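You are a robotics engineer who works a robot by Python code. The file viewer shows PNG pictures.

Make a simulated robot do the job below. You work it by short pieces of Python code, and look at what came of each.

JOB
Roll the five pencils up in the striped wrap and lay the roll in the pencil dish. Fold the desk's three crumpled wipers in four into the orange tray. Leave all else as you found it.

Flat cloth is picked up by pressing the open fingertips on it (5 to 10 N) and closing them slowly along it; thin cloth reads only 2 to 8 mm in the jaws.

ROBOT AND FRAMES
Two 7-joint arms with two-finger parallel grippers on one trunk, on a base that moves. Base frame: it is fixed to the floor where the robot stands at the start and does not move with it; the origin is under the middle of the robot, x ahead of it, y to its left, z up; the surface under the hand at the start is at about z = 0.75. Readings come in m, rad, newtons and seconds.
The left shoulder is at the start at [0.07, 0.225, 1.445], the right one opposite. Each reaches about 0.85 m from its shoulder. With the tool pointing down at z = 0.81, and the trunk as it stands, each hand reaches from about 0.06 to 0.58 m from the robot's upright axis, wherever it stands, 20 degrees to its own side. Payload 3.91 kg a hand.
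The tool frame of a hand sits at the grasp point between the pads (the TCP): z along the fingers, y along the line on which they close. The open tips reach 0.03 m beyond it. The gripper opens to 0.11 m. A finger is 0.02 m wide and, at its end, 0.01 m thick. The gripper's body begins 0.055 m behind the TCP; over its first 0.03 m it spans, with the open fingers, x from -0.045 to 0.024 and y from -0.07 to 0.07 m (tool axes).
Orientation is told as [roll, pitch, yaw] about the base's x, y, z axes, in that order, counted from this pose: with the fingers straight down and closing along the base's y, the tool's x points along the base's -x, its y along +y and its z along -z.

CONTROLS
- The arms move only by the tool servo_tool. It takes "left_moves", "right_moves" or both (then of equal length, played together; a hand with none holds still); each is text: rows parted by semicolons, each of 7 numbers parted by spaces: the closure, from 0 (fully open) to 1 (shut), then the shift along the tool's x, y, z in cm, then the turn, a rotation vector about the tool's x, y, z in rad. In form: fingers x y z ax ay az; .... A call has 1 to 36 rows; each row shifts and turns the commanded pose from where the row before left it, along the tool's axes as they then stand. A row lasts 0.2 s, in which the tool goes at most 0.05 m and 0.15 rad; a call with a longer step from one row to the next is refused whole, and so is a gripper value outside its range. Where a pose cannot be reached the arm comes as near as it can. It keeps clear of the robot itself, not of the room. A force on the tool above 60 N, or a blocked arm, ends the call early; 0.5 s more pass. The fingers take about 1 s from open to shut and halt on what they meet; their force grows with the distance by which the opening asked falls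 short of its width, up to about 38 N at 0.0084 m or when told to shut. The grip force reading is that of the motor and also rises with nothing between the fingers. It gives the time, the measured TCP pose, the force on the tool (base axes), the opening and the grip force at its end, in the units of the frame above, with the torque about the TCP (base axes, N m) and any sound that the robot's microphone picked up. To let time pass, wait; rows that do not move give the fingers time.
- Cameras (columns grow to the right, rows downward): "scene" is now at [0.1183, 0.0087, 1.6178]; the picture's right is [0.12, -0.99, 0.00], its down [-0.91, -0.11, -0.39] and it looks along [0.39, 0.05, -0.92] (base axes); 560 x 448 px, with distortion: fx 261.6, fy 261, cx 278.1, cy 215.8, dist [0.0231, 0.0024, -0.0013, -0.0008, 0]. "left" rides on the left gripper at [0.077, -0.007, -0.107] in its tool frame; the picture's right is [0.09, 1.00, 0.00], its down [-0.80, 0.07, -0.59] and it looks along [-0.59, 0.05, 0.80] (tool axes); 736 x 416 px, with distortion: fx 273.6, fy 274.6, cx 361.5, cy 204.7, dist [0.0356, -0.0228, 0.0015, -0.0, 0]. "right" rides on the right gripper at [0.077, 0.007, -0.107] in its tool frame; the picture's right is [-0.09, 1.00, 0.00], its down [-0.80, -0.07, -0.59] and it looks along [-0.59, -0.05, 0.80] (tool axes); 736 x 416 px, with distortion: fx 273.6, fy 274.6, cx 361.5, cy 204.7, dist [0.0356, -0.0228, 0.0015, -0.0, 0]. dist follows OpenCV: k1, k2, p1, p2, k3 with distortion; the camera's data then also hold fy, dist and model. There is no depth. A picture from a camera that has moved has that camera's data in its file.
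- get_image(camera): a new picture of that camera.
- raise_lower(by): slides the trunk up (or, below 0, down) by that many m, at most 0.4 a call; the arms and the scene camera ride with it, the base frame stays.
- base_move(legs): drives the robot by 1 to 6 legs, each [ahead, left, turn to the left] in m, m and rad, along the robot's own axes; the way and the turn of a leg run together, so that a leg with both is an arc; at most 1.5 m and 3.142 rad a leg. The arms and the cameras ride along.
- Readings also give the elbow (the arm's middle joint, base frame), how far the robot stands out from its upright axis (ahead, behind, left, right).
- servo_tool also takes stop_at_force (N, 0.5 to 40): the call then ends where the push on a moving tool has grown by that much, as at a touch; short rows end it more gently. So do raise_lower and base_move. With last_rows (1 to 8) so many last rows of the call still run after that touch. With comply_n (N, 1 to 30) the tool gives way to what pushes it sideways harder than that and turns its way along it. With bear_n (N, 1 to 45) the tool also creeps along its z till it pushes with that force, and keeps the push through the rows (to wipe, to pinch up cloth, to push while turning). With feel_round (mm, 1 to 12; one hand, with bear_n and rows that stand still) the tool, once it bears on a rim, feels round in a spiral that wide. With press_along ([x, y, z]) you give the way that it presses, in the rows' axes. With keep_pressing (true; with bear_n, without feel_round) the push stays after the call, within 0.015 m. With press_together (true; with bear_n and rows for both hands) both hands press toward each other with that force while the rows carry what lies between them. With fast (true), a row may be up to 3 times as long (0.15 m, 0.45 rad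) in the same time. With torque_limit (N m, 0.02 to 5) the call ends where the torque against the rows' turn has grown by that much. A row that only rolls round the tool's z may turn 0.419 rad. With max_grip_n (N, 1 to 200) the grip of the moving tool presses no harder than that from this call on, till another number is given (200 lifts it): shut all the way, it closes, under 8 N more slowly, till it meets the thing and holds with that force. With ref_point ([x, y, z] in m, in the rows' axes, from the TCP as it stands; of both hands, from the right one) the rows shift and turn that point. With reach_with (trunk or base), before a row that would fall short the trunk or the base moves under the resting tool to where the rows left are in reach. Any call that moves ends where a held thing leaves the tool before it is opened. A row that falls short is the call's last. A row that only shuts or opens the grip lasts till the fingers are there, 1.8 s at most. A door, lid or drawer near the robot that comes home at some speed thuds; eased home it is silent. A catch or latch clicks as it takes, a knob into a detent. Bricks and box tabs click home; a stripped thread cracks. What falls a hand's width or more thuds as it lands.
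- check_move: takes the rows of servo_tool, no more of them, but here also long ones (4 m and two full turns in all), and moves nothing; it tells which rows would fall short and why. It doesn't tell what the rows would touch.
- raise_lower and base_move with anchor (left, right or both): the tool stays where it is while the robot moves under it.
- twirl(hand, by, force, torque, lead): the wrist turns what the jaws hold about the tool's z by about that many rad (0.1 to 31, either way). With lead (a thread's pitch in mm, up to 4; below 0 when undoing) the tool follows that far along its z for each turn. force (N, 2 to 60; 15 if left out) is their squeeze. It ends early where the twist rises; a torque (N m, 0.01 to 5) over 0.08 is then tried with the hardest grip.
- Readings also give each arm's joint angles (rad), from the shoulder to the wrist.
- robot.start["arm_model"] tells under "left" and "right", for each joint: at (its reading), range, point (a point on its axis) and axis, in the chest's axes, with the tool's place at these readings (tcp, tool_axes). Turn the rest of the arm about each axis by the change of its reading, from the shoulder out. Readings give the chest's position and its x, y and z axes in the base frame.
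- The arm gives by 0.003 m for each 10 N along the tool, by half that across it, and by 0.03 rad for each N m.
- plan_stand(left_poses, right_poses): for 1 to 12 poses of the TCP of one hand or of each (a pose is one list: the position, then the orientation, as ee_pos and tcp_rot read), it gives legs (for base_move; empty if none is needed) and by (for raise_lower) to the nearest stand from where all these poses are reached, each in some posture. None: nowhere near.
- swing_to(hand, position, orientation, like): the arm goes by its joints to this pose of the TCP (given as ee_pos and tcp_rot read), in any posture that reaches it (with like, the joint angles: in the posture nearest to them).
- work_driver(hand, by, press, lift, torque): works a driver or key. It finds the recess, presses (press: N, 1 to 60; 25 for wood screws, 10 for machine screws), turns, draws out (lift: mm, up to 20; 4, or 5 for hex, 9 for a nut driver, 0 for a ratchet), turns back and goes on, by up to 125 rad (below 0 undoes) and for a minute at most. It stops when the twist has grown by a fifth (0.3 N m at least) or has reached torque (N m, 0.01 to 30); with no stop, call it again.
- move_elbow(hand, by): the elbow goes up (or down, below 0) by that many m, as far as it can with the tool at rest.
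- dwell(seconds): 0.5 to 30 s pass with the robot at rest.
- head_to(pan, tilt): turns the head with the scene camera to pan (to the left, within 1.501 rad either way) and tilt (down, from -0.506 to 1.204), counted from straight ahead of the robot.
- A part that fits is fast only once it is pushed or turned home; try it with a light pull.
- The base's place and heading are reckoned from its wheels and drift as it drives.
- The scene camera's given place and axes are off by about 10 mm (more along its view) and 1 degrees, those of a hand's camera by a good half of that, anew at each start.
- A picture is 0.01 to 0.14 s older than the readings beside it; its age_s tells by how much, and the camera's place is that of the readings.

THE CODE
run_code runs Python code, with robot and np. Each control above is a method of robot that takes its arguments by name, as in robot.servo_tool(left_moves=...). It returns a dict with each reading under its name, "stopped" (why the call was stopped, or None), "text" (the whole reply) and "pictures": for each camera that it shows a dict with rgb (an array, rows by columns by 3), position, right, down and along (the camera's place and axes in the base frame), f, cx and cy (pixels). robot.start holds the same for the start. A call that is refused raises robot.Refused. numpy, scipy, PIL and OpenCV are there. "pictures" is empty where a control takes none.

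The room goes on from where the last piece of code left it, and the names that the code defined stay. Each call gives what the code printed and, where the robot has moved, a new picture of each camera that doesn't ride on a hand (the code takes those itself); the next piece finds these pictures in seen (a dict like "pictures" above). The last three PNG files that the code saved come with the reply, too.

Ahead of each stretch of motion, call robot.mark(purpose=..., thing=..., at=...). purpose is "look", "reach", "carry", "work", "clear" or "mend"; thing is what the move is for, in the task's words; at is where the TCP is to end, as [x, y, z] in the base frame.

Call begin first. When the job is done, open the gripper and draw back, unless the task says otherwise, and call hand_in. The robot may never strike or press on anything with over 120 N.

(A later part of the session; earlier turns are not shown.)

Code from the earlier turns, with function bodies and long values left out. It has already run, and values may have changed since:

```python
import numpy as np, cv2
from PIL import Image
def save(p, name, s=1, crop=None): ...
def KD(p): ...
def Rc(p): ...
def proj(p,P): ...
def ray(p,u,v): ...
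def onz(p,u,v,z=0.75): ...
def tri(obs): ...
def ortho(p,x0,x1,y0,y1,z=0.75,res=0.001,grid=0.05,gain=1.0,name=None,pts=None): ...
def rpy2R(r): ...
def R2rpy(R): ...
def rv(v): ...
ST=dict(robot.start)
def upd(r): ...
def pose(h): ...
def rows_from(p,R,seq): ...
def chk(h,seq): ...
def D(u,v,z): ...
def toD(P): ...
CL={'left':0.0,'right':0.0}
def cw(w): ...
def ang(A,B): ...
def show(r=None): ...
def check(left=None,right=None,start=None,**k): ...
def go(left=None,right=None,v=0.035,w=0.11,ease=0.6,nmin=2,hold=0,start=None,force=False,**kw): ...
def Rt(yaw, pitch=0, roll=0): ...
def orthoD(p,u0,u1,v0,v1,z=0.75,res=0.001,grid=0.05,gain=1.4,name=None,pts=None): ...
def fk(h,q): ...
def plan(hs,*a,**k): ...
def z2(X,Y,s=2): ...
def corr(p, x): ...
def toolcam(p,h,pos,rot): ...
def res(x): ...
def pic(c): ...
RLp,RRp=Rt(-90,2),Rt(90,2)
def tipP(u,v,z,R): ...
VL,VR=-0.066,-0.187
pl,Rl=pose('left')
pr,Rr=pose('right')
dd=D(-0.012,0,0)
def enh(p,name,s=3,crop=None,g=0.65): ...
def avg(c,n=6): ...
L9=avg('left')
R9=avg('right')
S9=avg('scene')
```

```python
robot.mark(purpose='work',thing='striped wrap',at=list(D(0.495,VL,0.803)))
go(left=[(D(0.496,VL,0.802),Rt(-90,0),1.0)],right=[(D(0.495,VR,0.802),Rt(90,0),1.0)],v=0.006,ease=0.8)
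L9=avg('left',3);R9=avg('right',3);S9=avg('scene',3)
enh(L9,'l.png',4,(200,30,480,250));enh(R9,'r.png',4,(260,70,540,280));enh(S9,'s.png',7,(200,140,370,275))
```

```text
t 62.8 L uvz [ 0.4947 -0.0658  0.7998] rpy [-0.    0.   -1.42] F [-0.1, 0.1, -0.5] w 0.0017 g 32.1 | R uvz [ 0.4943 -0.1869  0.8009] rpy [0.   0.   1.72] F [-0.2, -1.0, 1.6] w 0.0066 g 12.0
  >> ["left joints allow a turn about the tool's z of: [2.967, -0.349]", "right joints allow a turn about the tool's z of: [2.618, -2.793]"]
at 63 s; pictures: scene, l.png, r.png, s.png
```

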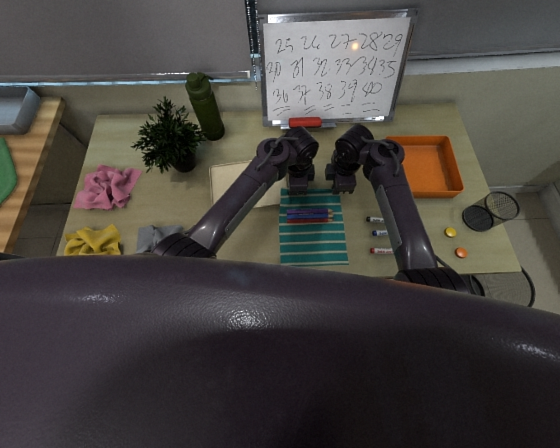

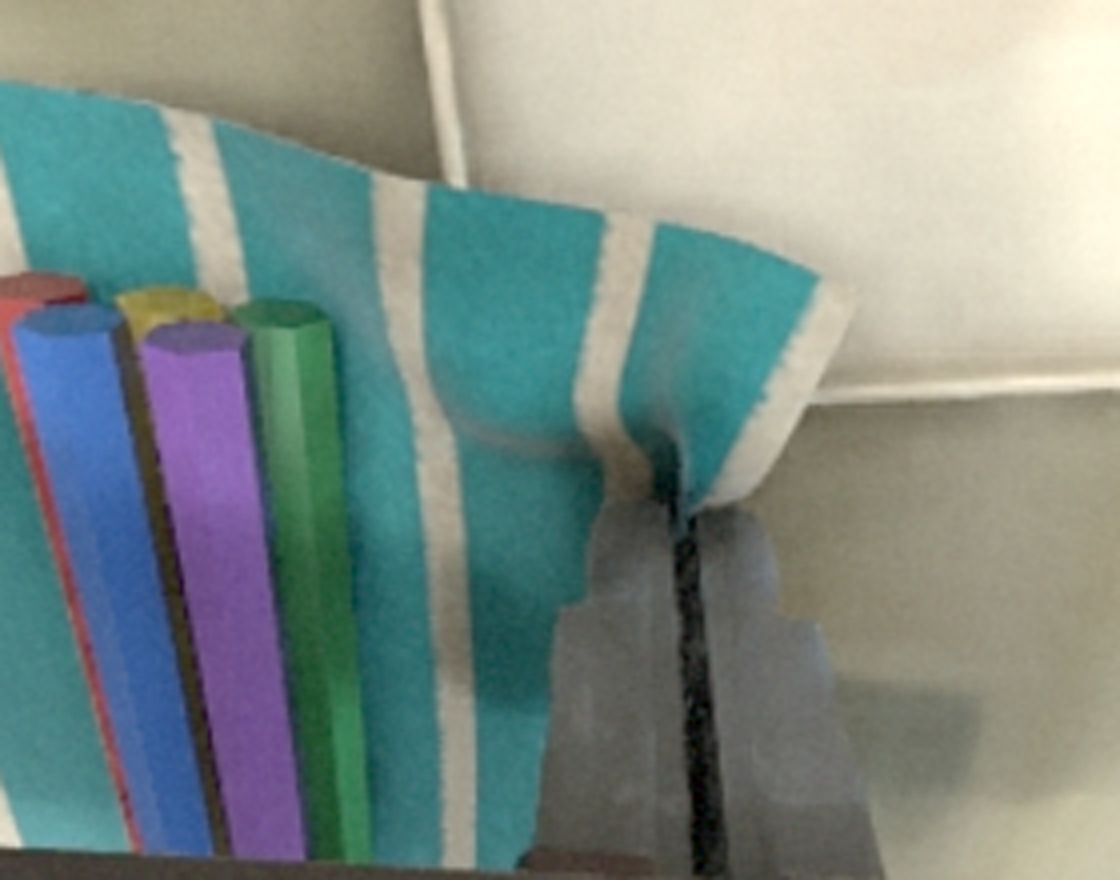

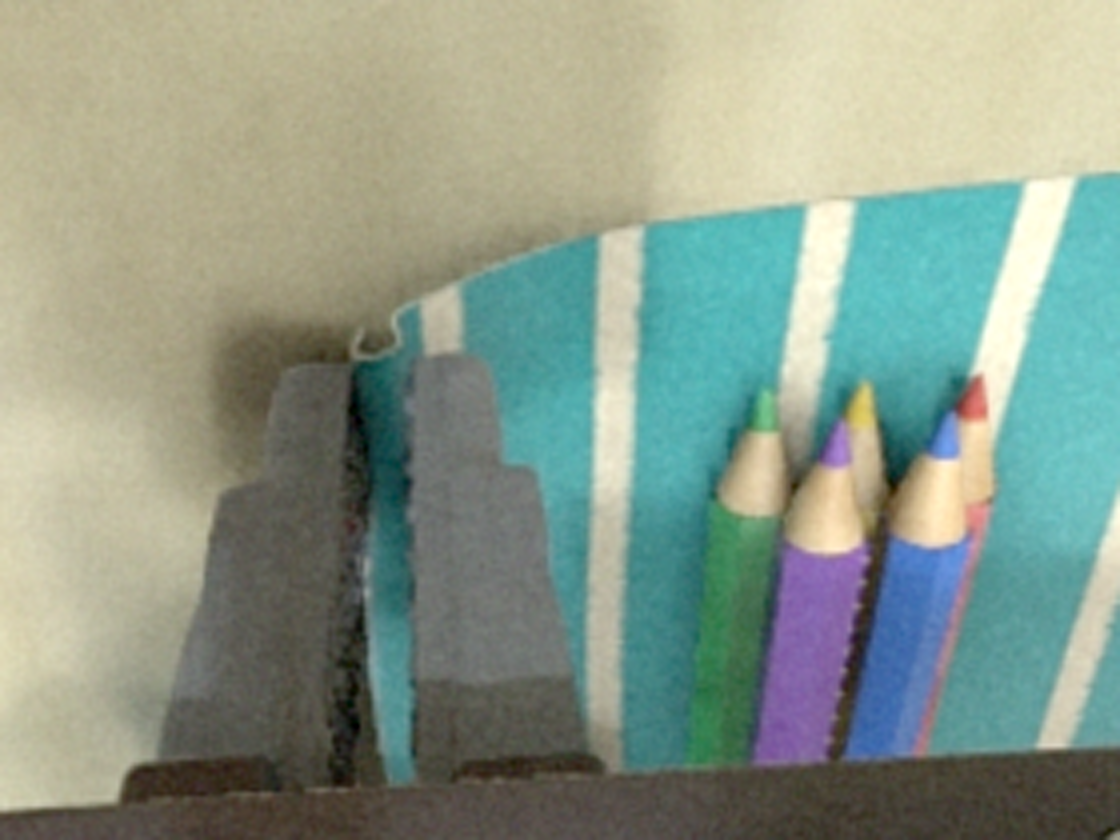

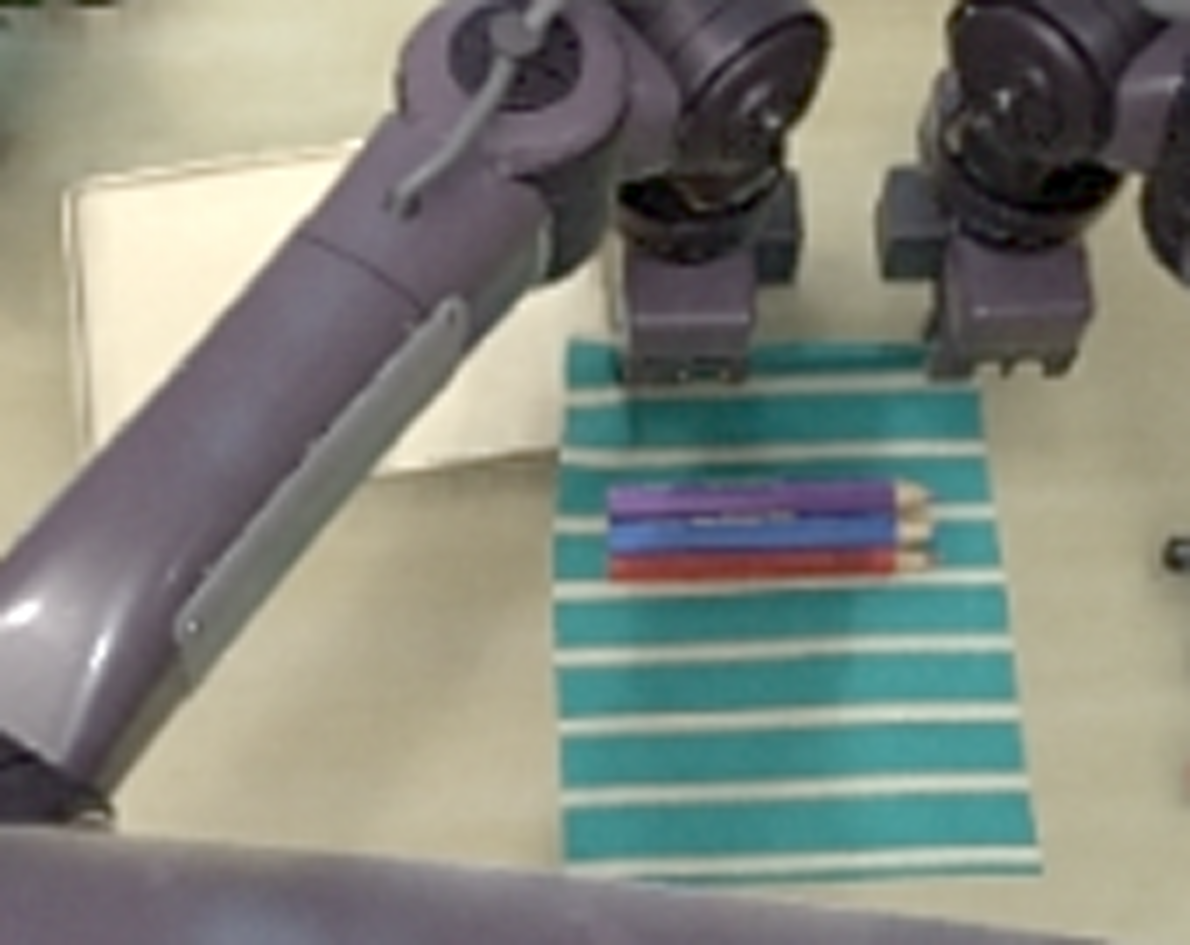

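```python
def zc(X,Y,s,crop): return (crop[0]+(X+.5)/s-.5,crop[1]+(Y+.5)/s-.5)
cr=(260,70);cl=(200,30)
for n,(X,Y,z) in dict(g=(765,390,0.757),y=(866,380,0.757),r=(980,373,0.757),p=(840,418,0.768),b=(948,410,0.768),s2=(622,230,0.754),s3=(830,202,0.7515),s4=(1050,180,0.7515)).items():
    print(n,toD(onz(R9,*zc(X,Y,4,cr),z)))
for n,(X,Y,z) in dict(g=(282,314,0.757),y=(170,302,0.757),r=(35,287,0.757),p=(195,338,0.768),b=(70,320,0.768),s3=(190,112,0.7515)).items():
    print(n,toD(onz(L9,*zc(X,Y,4,cl),z)))
```

```text
g [ 0.4388 -0.1791  0.757 ]
y [ 0.424  -0.1795  0.757 ]
r [ 0.4075 -0.1792  0.757 ]
p [ 0.4312 -0.1801  0.768 ]
b [ 0.4164 -0.1801  0.768 ]
s2 [ 0.4605 -0.2049  0.754 ]
s3 [ 0.4313 -0.2053  0.7515]
s4 [ 0.4017 -0.2056  0.7515]
g [ 0.4394 -0.0394  0.757 ]
y [ 0.4246 -0.0392  0.757 ]
r [ 0.4071 -0.0388  0.757 ]
p [ 0.4313 -0.0397  0.768 ]
b [ 0.416  -0.0389  0.768 ]
s3 [ 0.4291 -0.0167  0.7515]
at 63 s; pictures: none, as the robot has not moved
```

```python
arc=[(0.480,0.788,-8),(0.446,0.803,-21),(0.4207,0.795,-33),(0.405,0.783,-41),(0.397,0.771,-45)]
fl=[(tipP(u,VL,z,Rt(-90,a)),Rt(-90,a),None,2.5) for u,z,a in arc]
fr=[(tipP(u,VR,z,Rt(90,a)),Rt(90,a),None,2.5) for u,z,a in arc]
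print(check(left=fl,right=fr))
robot.mark(purpose='work',thing='striped wrap',at=list(fl[-1][0]))
go(left=fl,right=fr,v=0.012,w=0.09)
def look3(cl=(180,20,560,260),cr=(180,50,560,290),cs=(200,140,400,280),n=3):
    global Lp,Rp,Sp
    Lp=avg('left',n);Rp=avg('right',n);Sp=avg('scene',n)
    enh(Lp,'l.png',3,cl);enh(Rp,'r.png',3,cr);enh(Sp,'s.png',6,cs)
look3()
```

```text
[13 rows] every row is in reach
t 66.0 L uvz [ 0.3766 -0.0668  0.7928] rpy [ 0.79 -0.   -1.42] F [-0.2, -0.8, 0.9] w 0.0017 g 31.5 | R uvz [ 0.3756 -0.1879  0.7919] rpy [-0.79 -0.    1.73] F [0.5, -0.9, 2.1] w 0.0017 g 38.1
  >> ["left joints allow a turn about the tool's z of: [2.793, -2.618]", "right joints allow a turn about the tool's z of: [2.618, -2.793]"]
at 66 s; pictures: scene, l.png, r.png, s.png
```

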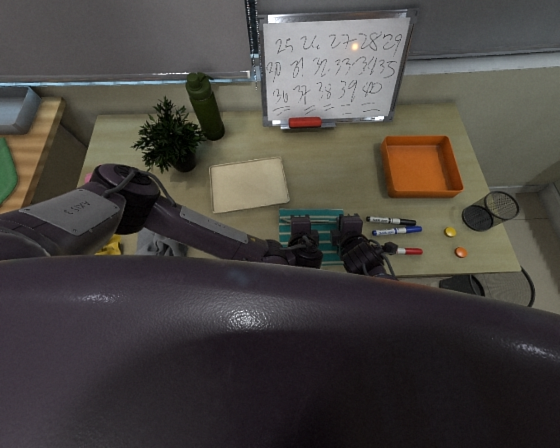

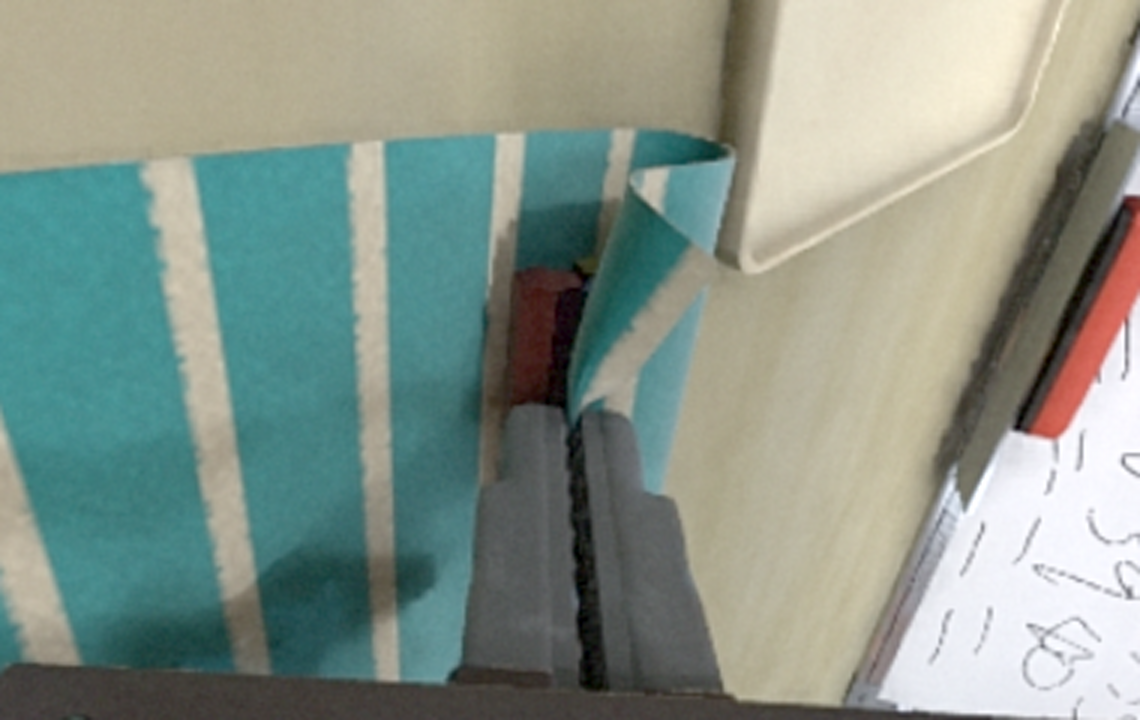

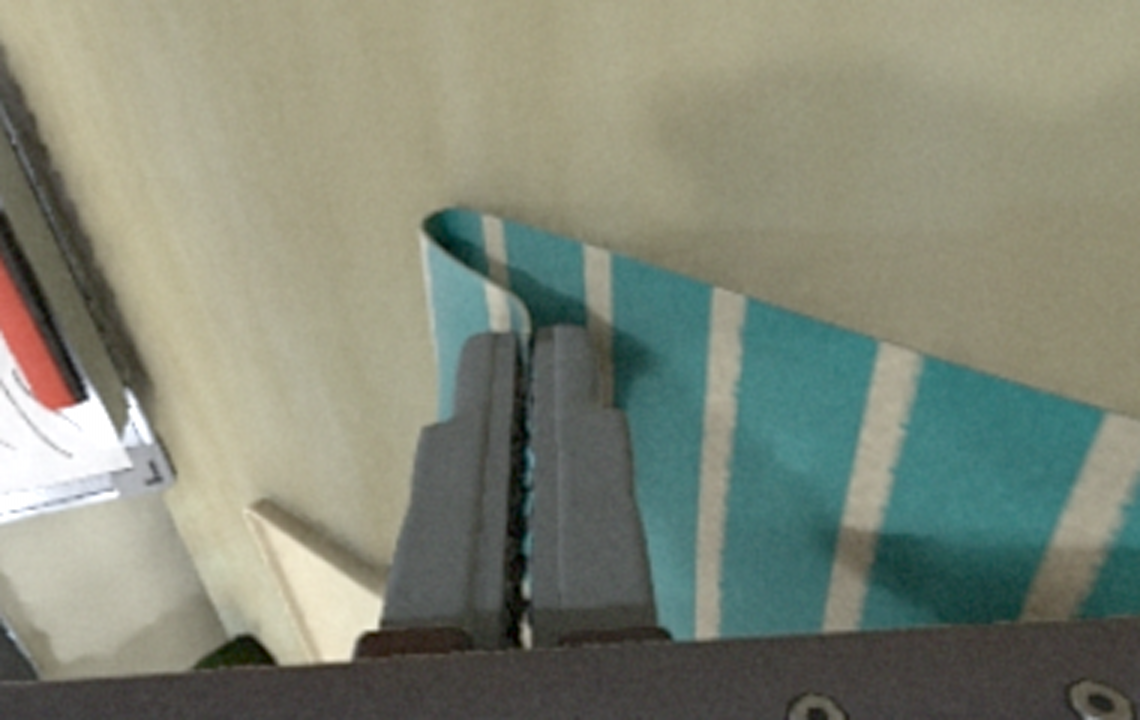

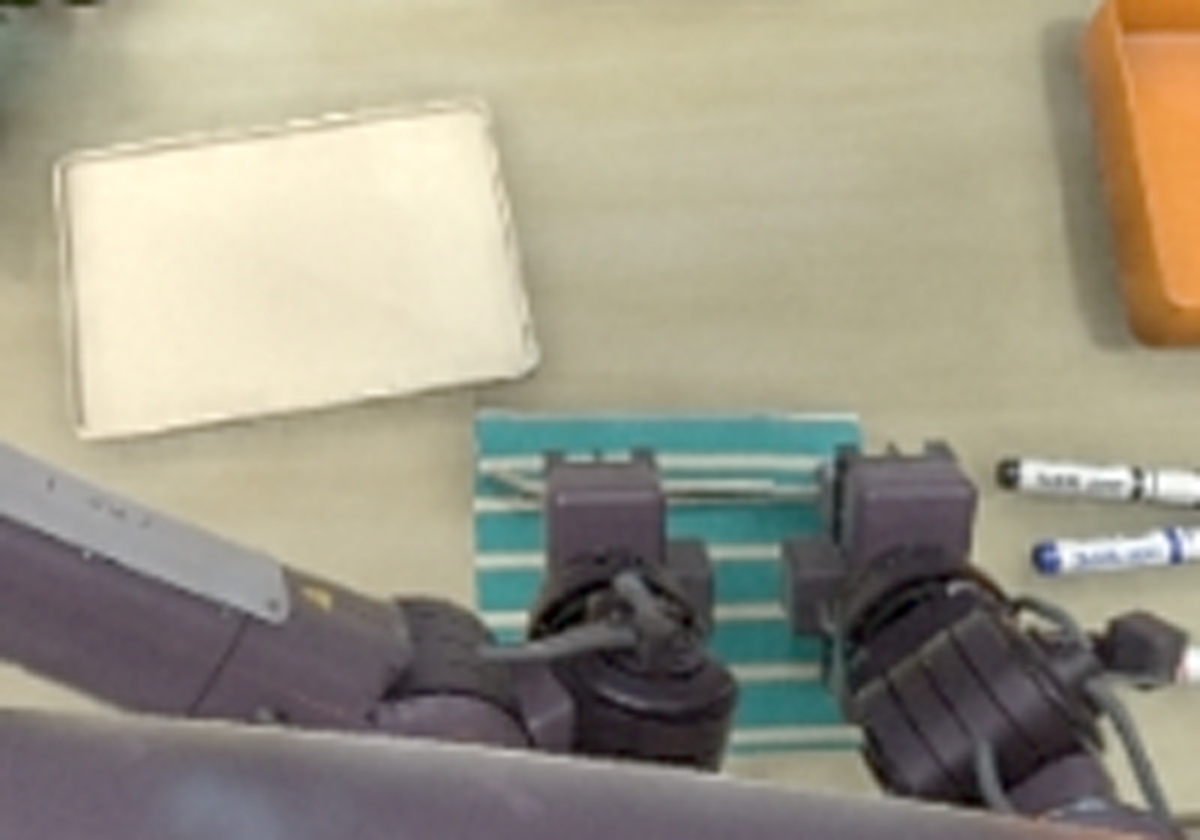

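```python
VL2,VR2=-0.038,-0.183
def both(u,z,a,c,n=0,vl=None,vr=None):
    vl=VL2 if vl is None else vl; vr=VR2 if vr is None else vr
    return (tipP(u,vl,z,Rt(-90,a)),Rt(-90,a),c,n),(tipP(u,vr,z,Rt(90,a)),Rt(90,a),c,n)
def lr(items): 
    a=[both(*x) for x in items]; return dict(left=[x[0] for x in a],right=[x[1] for x in a])
rel=[(0.397,0.771,-45,cw(0.018),2,VL,VR),(0.372,0.777,-43,cw(0.024),2,VL,VR),(0.325,0.785,-22,cw(0.028),0,-0.05,-0.185),(0.281,0.768,-2,cw(0.028))]
print(check(**lr(rel)))
nxt=[(0.281,0.75,-2,None),(0.30,0.80,0,None),(0.35,0.85,5,None),(0.41,0.86,12,None),(0.47,0.82,20,None),(0.495,0.765,25,None)]
print(check(**lr(rel+nxt)))
print(ST['left_joint angles'],ST['right_joint angles'],ST['left_elbow'],ST['right_elbow'])
```

```text
[11 rows] every row is in reach
[21 rows] left hand would fall short: row 20, 21 (row 20: joint 3 at its end (1 is at the shoulder); short by 0.007 m and 0.017 rad; another posture of the arm reaches the last pose; with reach_with the robot looks for a place from which the rows are in reach)
[0.789, 0.246, -2.065, 1.559, 0.426, -1.415, 0.178] [-0.007, 0.717, -1.107, 1.794, 0.52, -0.668, -0.88] [0.273, 0.281, 1.1] [0.077, -0.409, 1.077]
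at 66 s; pictures: scene
```

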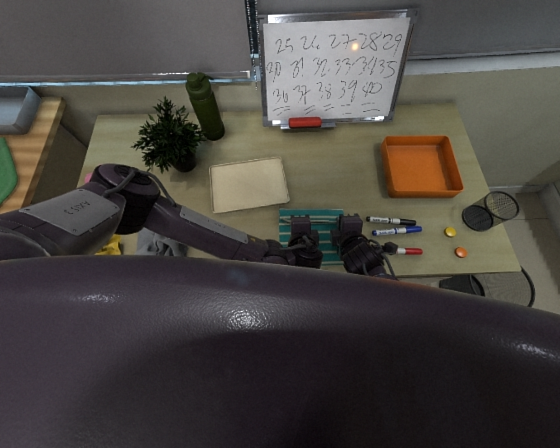

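```python
robot.mark(purpose='clear',thing='striped wrap',at=list(both(0.372,0.777,-43,0,0,VL,VR)[0][0]))
go(left=[(None,None,cw(0.018))],right=[(None,None,cw(0.018))],nmin=1,ease=0)
robot.mark(purpose='reach',thing='striped wrap',at=list(both(0.281,0.75,-2,0)[0][0]))
go(**lr([(0.374,0.774,-44,cw(0.018),2.5,VL,VR),(0.325,0.785,-22,cw(0.028),0,-0.05,-0.185),(0.281,0.768,-2,cw(0.028))]),v=0.02,w=0.1)
look3(cl=(0,0,736,416),cr=(0,0,736,416)); enh(Lp,'l.png',2);enh(Rp,'r.png',2)
print(ST['left_joint angles'],ST['right_joint angles'])
```

```text
t 67.4 L uvz [ 0.3761 -0.0663  0.7924] rpy [ 0.79 -0.   -1.42] F [-0.3, 1.8, 0.4] w 0.0178 g 0.1 | R uvz [ 0.3763 -0.1864  0.7924] rpy [-0.79 -0.    1.73] F [0.1, -0.9, 1.6] w 0.0178 g 0.2
  >> ["left joints allow a turn about the tool's z of: [2.793, -2.618]", "right joints allow a turn about the tool's z of: [2.618, -2.793]"]
t 70.1 L uvz [ 0.2794 -0.0371  0.7977] rpy [ 0.04  0.   -1.42] F [-0.9, 0.6, 1.1] w 0.0277 g 0.0 | R uvz [ 0.2794 -0.1821  0.7977] rpy [-0.03  0.    1.71] F [1.5, -0.4, 1.1] w 0.0277 g 0.0
  >> ["left joints allow a turn about the tool's z of: [3.665, -4.887]", "right joints allow a turn about the tool's z of: [4.712, -3.665]"]
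[-0.15, 0.22, -0.82, 1.801, -0.099, -1.518, -0.48] [-0.344, 0.187, -0.216, 1.901, -0.852, -1.45, -0.595]
at 70 s; pictures: scene, s.png, l.png, r.png
```

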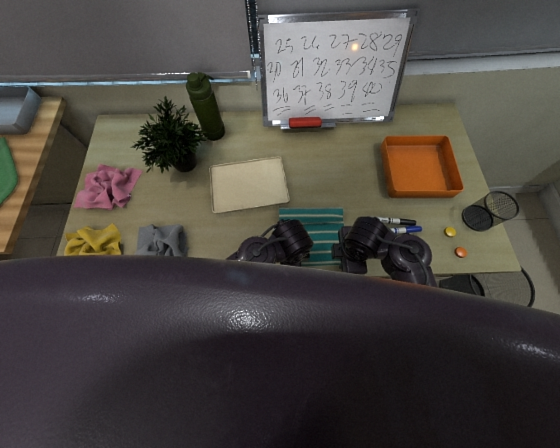

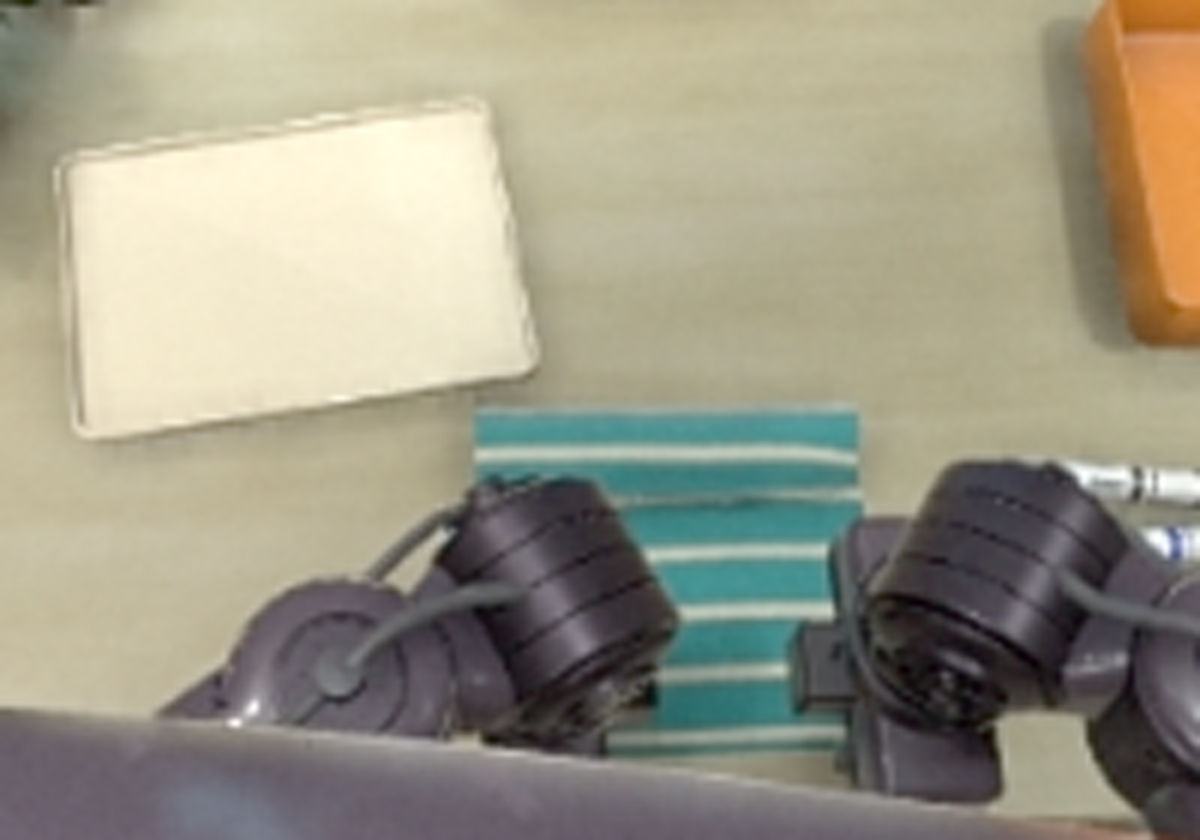

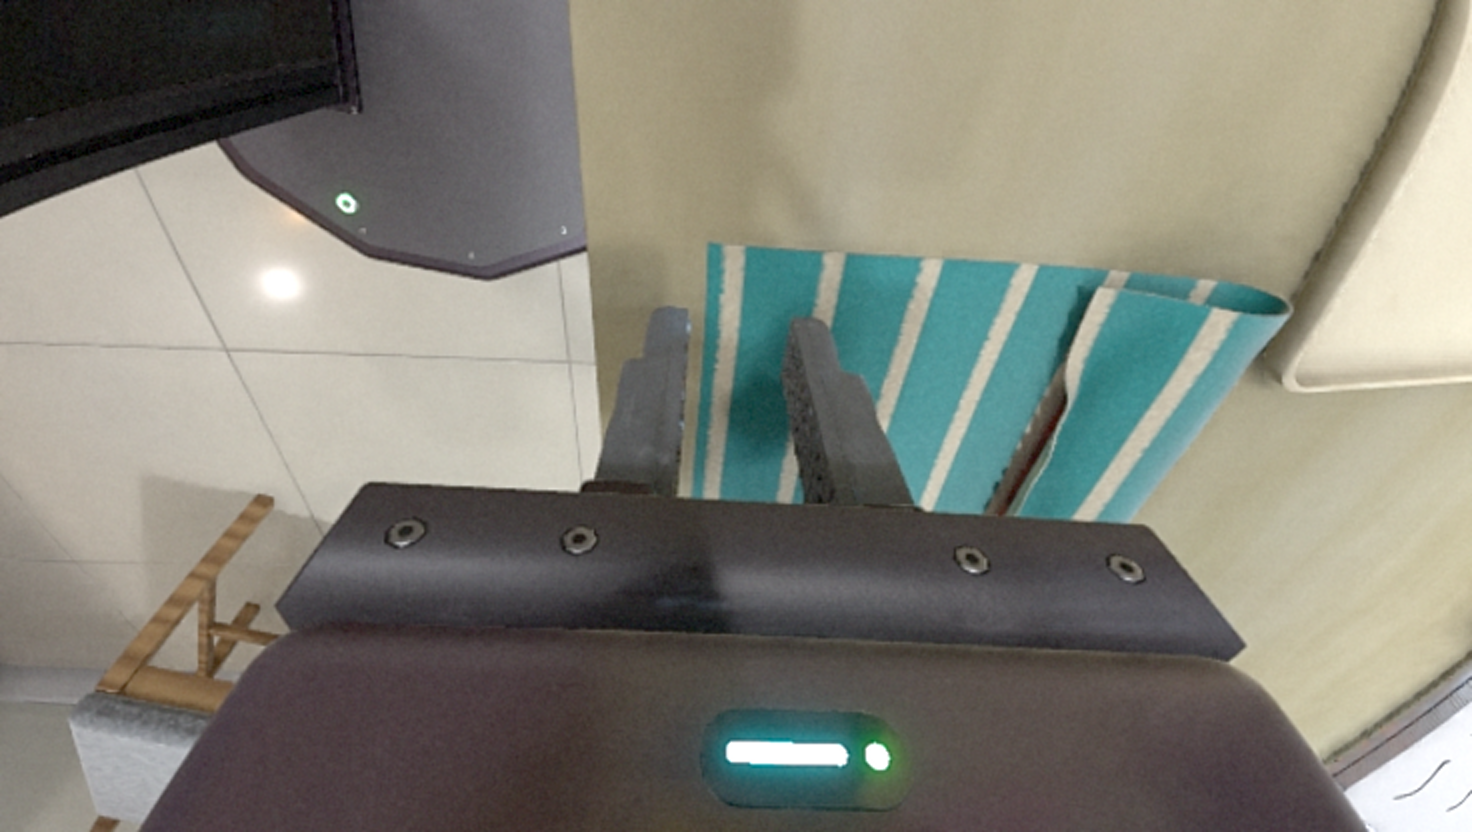

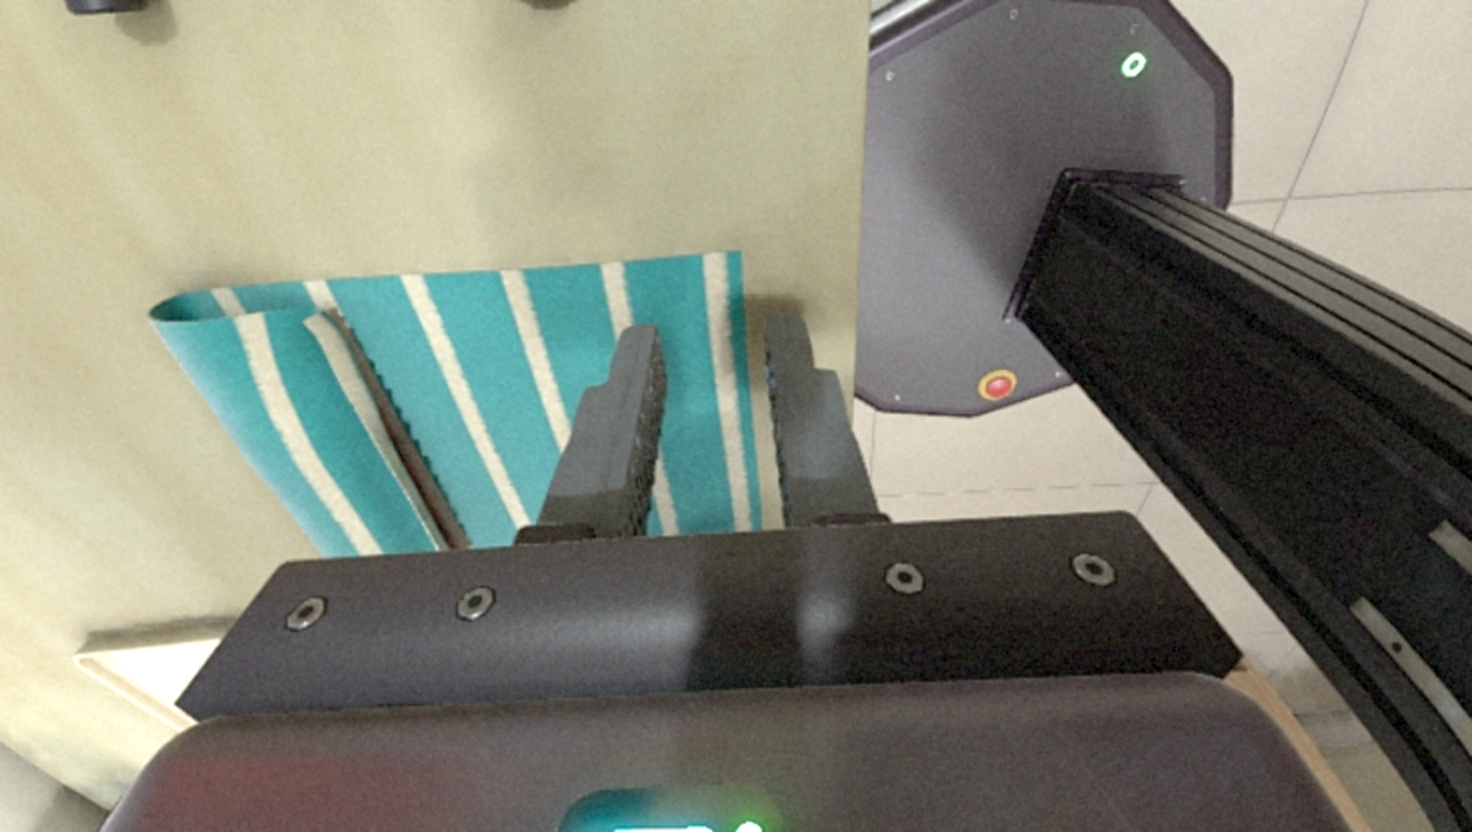

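```python
print('L corner',toD(onz(Lp,*z2(708,242),0.7515)),'edge',toD(onz(Lp,*z2(693,490),0.7515)),'flap corner',toD(onz(Lp,*z2(1097,287),0.758)),'rear',toD(onz(Lp,*z2(1290,305),0.761)))
print('R corner',toD(onz(Rp,*z2(741,250),0.7515)),'edge',toD(onz(Rp,*z2(762,520),0.7515)),'flap corner',toD(onz(Rp,*z2(328,311),0.756)),'rear',toD(onz(Rp,*z2(150,316),0.761)))
print('desk edge',toD(onz(Lp,*z2(572,20),0.75)),toD(onz(Lp,*z2(600,420),0.75)),toD(onz(Rp,*z2(868,20),0.75)),toD(onz(Rp,*z2(853,400),0.75)))
go(**lr([(0.2815,0.7492,-2,None)]),v=0.005,ease=0.9,hold=2)
look3()
```

```text
L corner [ 0.2722 -0.0146  0.7515] edge [ 0.2732 -0.114   0.7515] flap corner [ 0.3886 -0.018   0.758 ] rear [ 0.4497 -0.0183  0.761 ]
R corner [ 0.2719 -0.2044  0.7515] edge [ 0.272  -0.094   0.7515] flap corner [ 0.3948 -0.1974  0.756 ] rear [ 0.4443 -0.2024  0.761 ]
desk edge [0.2375 0.034  0.75  ] [ 0.2383 -0.082   0.75  ] [ 0.2401 -0.2531  0.75  ] [ 0.2385 -0.1494  0.75  ]
t 71.4 L uvz [ 0.2806 -0.0387  0.781 ] rpy [ 0.04  0.   -1.42] F [-1.0, 2.2, 5.9] w 0.0277 g 0.5 | R uvz [ 0.2811 -0.1828  0.7807] rpy [-0.04  0.    1.72] F [-1.0, -3.4, 4.7] w 0.0277 g 0.1
  >> ["left joints allow a turn about the tool's z of: [4.887, -2.967]", "right joints allow a turn about the tool's z of: [4.014, -4.189]"]
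at 71 s; pictures: scene, l.png, r.png, s.png
```

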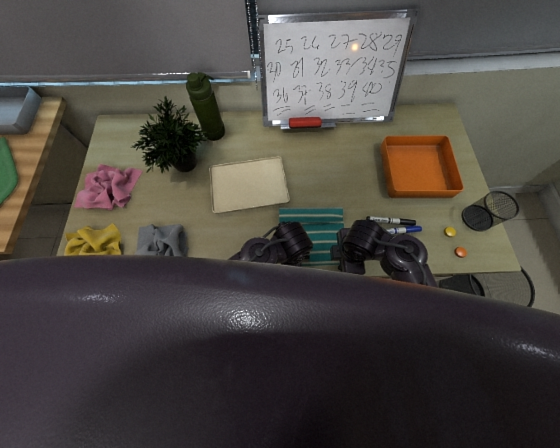

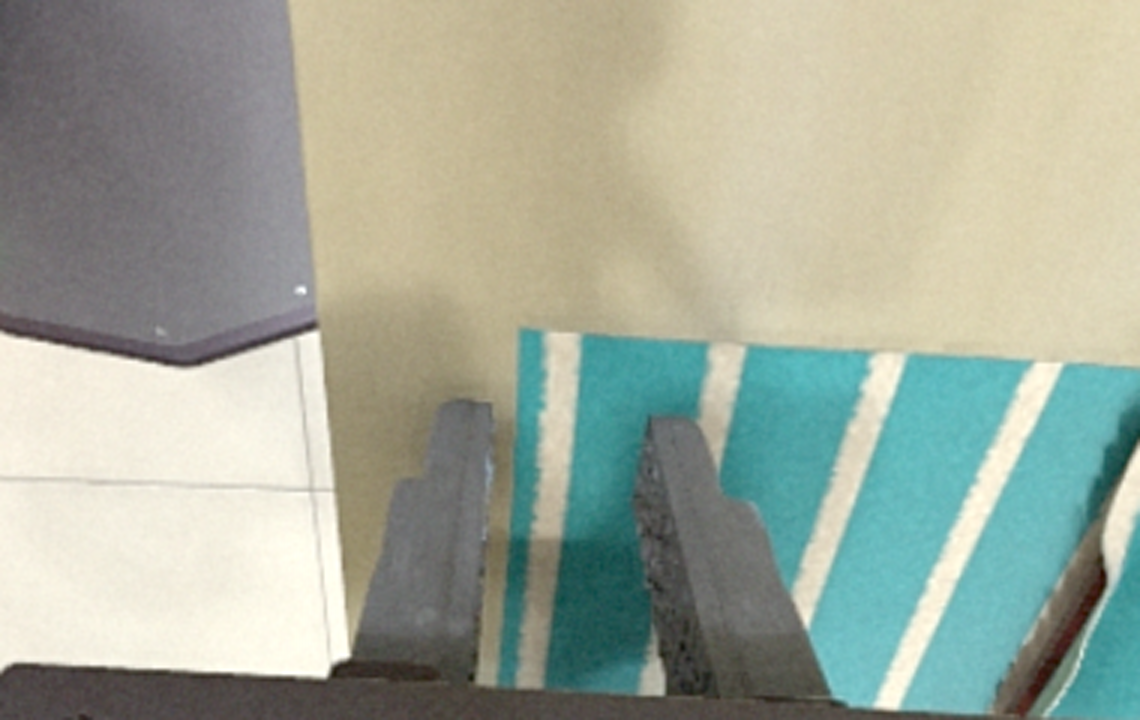

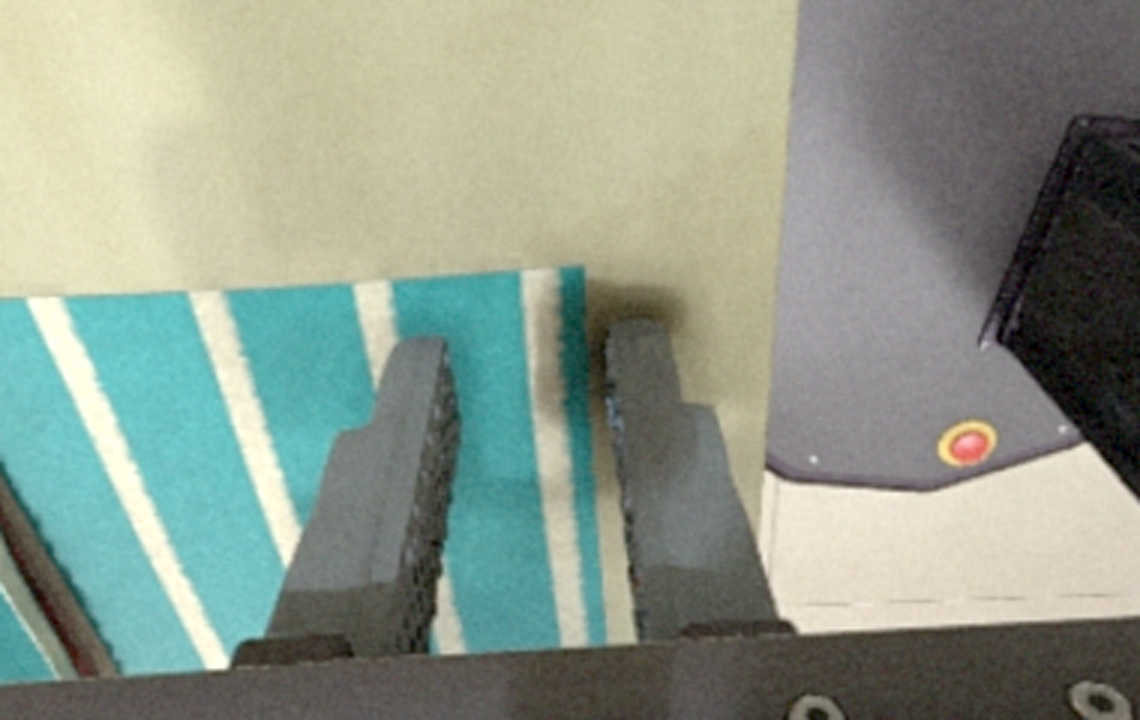

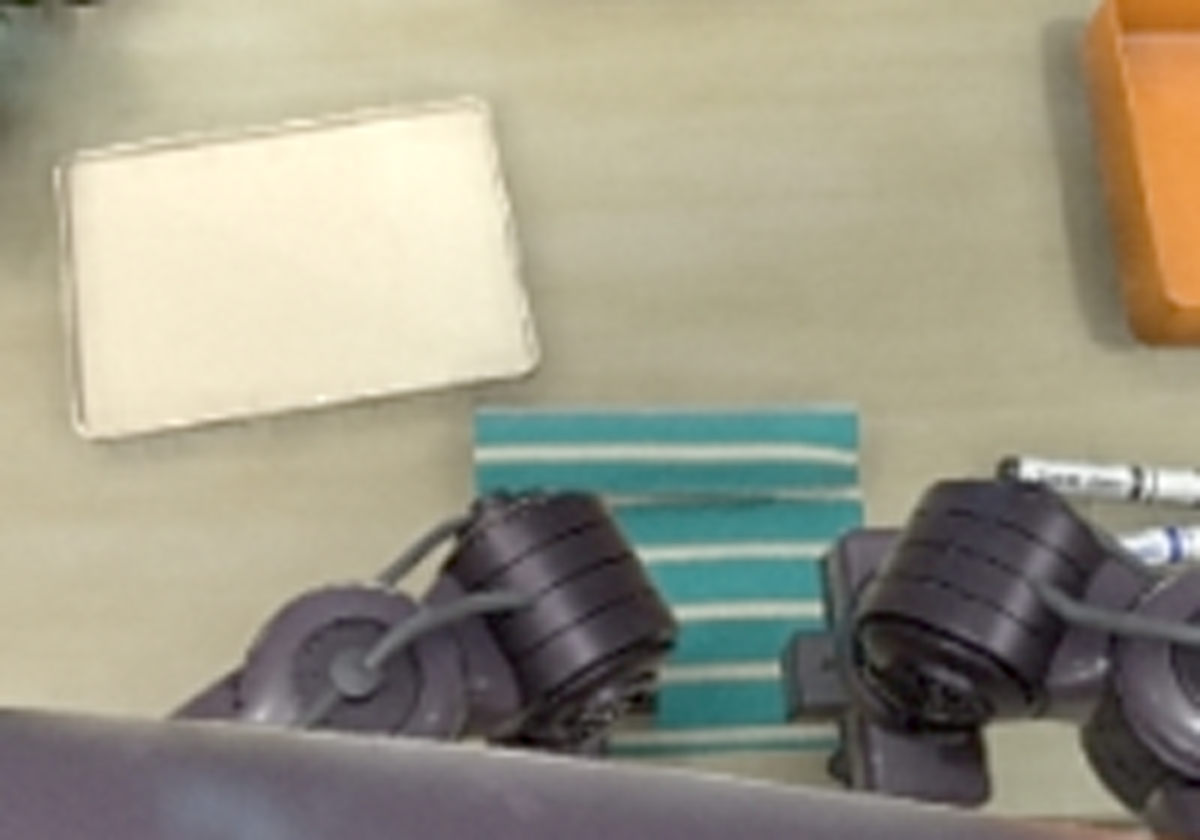

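```python
def pinch(hands,shift,w0=None,steps=(0.8,0.6,0.42),hold=3,**kw):
    # close along the surface; shift: dict of base-frame TCP shifts spread over the closing
    a={}
    for h in hands:
        p,R=pose(h); w=ST[h+'_width'] if w0 is None else w0
        cs=[cw(w*f) for f in steps]+[1.0]*(1+hold); n=len(steps)+2
        seq=[(p+np.array(shift[h])*min(1,max(0,i)/(n-1))+0*p,R,c) for i,c in enumerate(cs)]
        a[h+'_moves']=rows_from(p,R,seq); CL[h]=1.0
    r=upd(robot.servo_tool(**a,**kw)); show(r); return r
pinch(['left','right'],dict(left=D(0.010,0,0),right=D(0.010,0,0)))
robot.mark(purpose='work',thing='striped wrap',at=list(both(0.30,0.785,0,0)[0][0]))
go(**lr([(0.2965,0.779,0,None)]),v=0.008,ease=0.6)
look3()
```

```text
t 73.6 L uvz [ 0.2905 -0.0393  0.7812] rpy [ 0.03 -0.   -1.42] F [-1.6, 0.1, 3.9] w 0.0017 g 38.2 | R uvz [ 0.2914 -0.1826  0.7806] rpy [-0.04  0.    1.72] F [-1.8, 0.1, 7.5] w 0.0069 g 14.3
  >> ["left joints allow a turn about the tool's z of: [4.887, -2.967]", "right joints allow a turn about the tool's z of: [4.014, -4.189]"]
t 75.6 L uvz [ 0.2968 -0.0378  0.8076] rpy [ 0.    0.   -1.42] F [-0.2, -0.9, 0.1] w 0.0017 g 38.1 | R uvz [ 0.2965 -0.1838  0.808 ] rpy [0.   0.   1.72] F [1.0, 0.1, 0.2] w 0.0020 g 37.8
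  >> ["left joints allow a turn about the tool's z of: [3.491, -4.712]", "right joints allow a turn about the tool's z of: [5.411, -2.793]"]
at 76 s; pictures: scene, l.png, r.png, s.png
```

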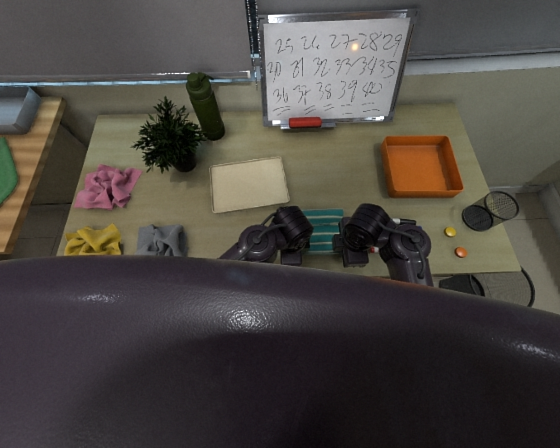

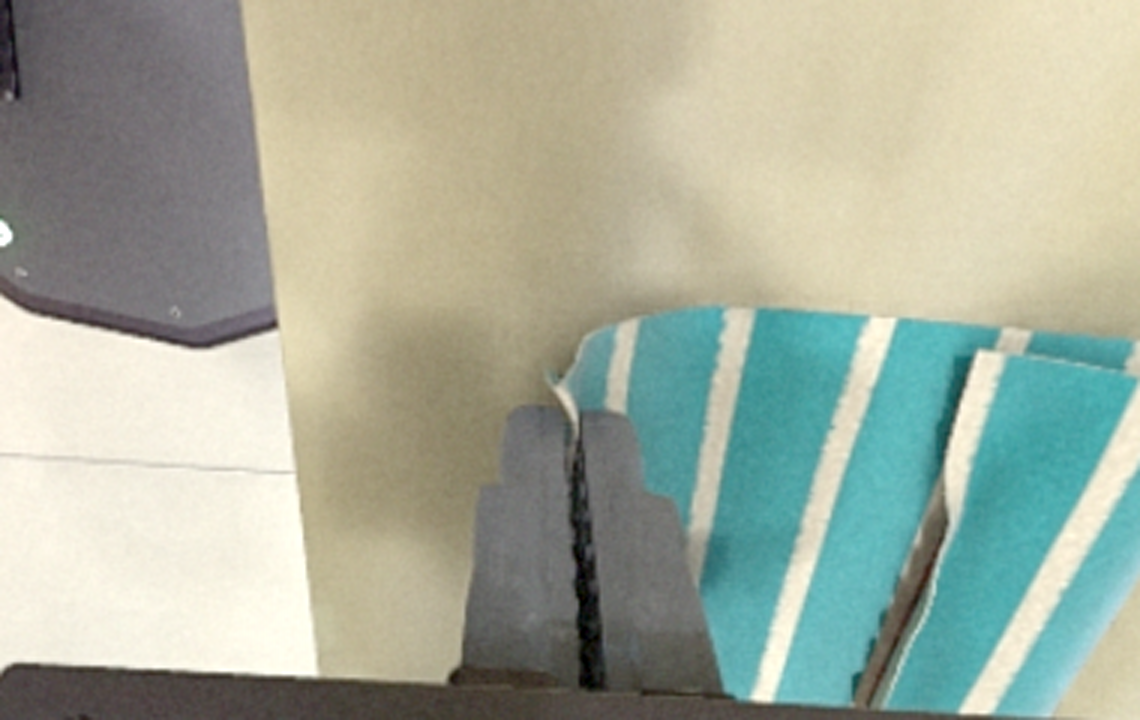

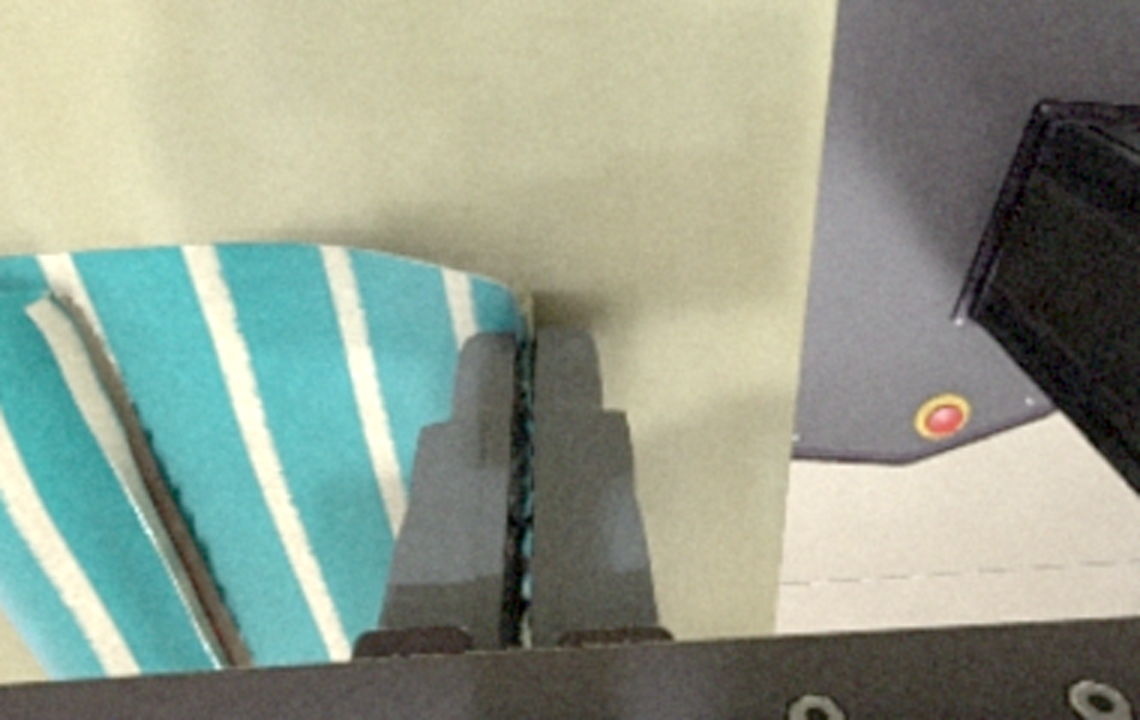

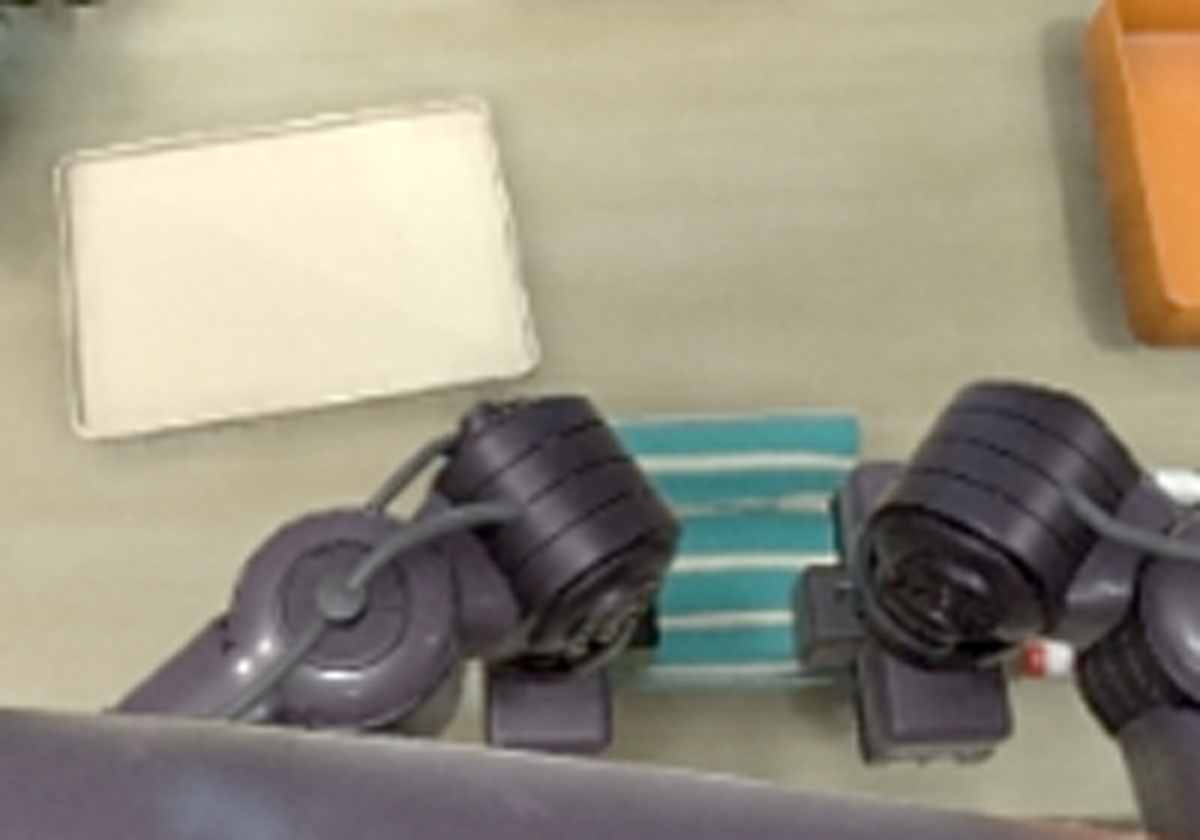

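```python
print('s4 L',toD(onz(Lp,*zc(1015,328,3,(180,20)),0.7515)),'s4 R',toD(onz(Rp,*zc(55,254,3,(180,50)),0.7515)))
arc=[(0.324,0.822,2),(0.356,0.845,4),(0.393,0.853,7),(0.425,0.848,10),(0.453,0.832,13),(0.473,0.806,15),(0.481,0.777,16)]
k=lr([(u,z,a,None,1.8) for u,z,a in arc]); print(check(**k))
robot.mark(purpose='work',thing='striped wrap',at=list(k['left'][-1][0]))
go(**k,v=0.018)
look3(cl=(100,0,600,300),cr=(140,20,640,320))
```

```text
s4 L [ 0.3906 -0.0153  0.7515] s4 R [ 0.3922 -0.2044  0.7515]
[13 rows] left hand would fall short: row 10, 11, 12, 13 (row 10: the arm would meet the robot's body; short by 0.021 m and 0.017 rad; another posture of the arm reaches the last pose; with reach_with the robot looks for a place from which the rows are in reach)
Traceback (most recent call last):
  File "code27", line 6, in <module>
    go(**k,v=0.018)
    ~~^^^^^^^^^^^^^
  File "code4", line 68, in go
    if 'short' in t: raise RuntimeError(t)
                     ^^^^^^^^^^^^^^^^^^^^^
RuntimeError: left hand would fall short: row 11, 12, 13, 14, 15 (row 11: the arm would meet the robot's body; short by 0.01 m and 0.017 rad; another posture of the arm reaches the last pose; with reach_with the robot looks for a place from which the rows are in reach)
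at 76 s; pictures: scene
```

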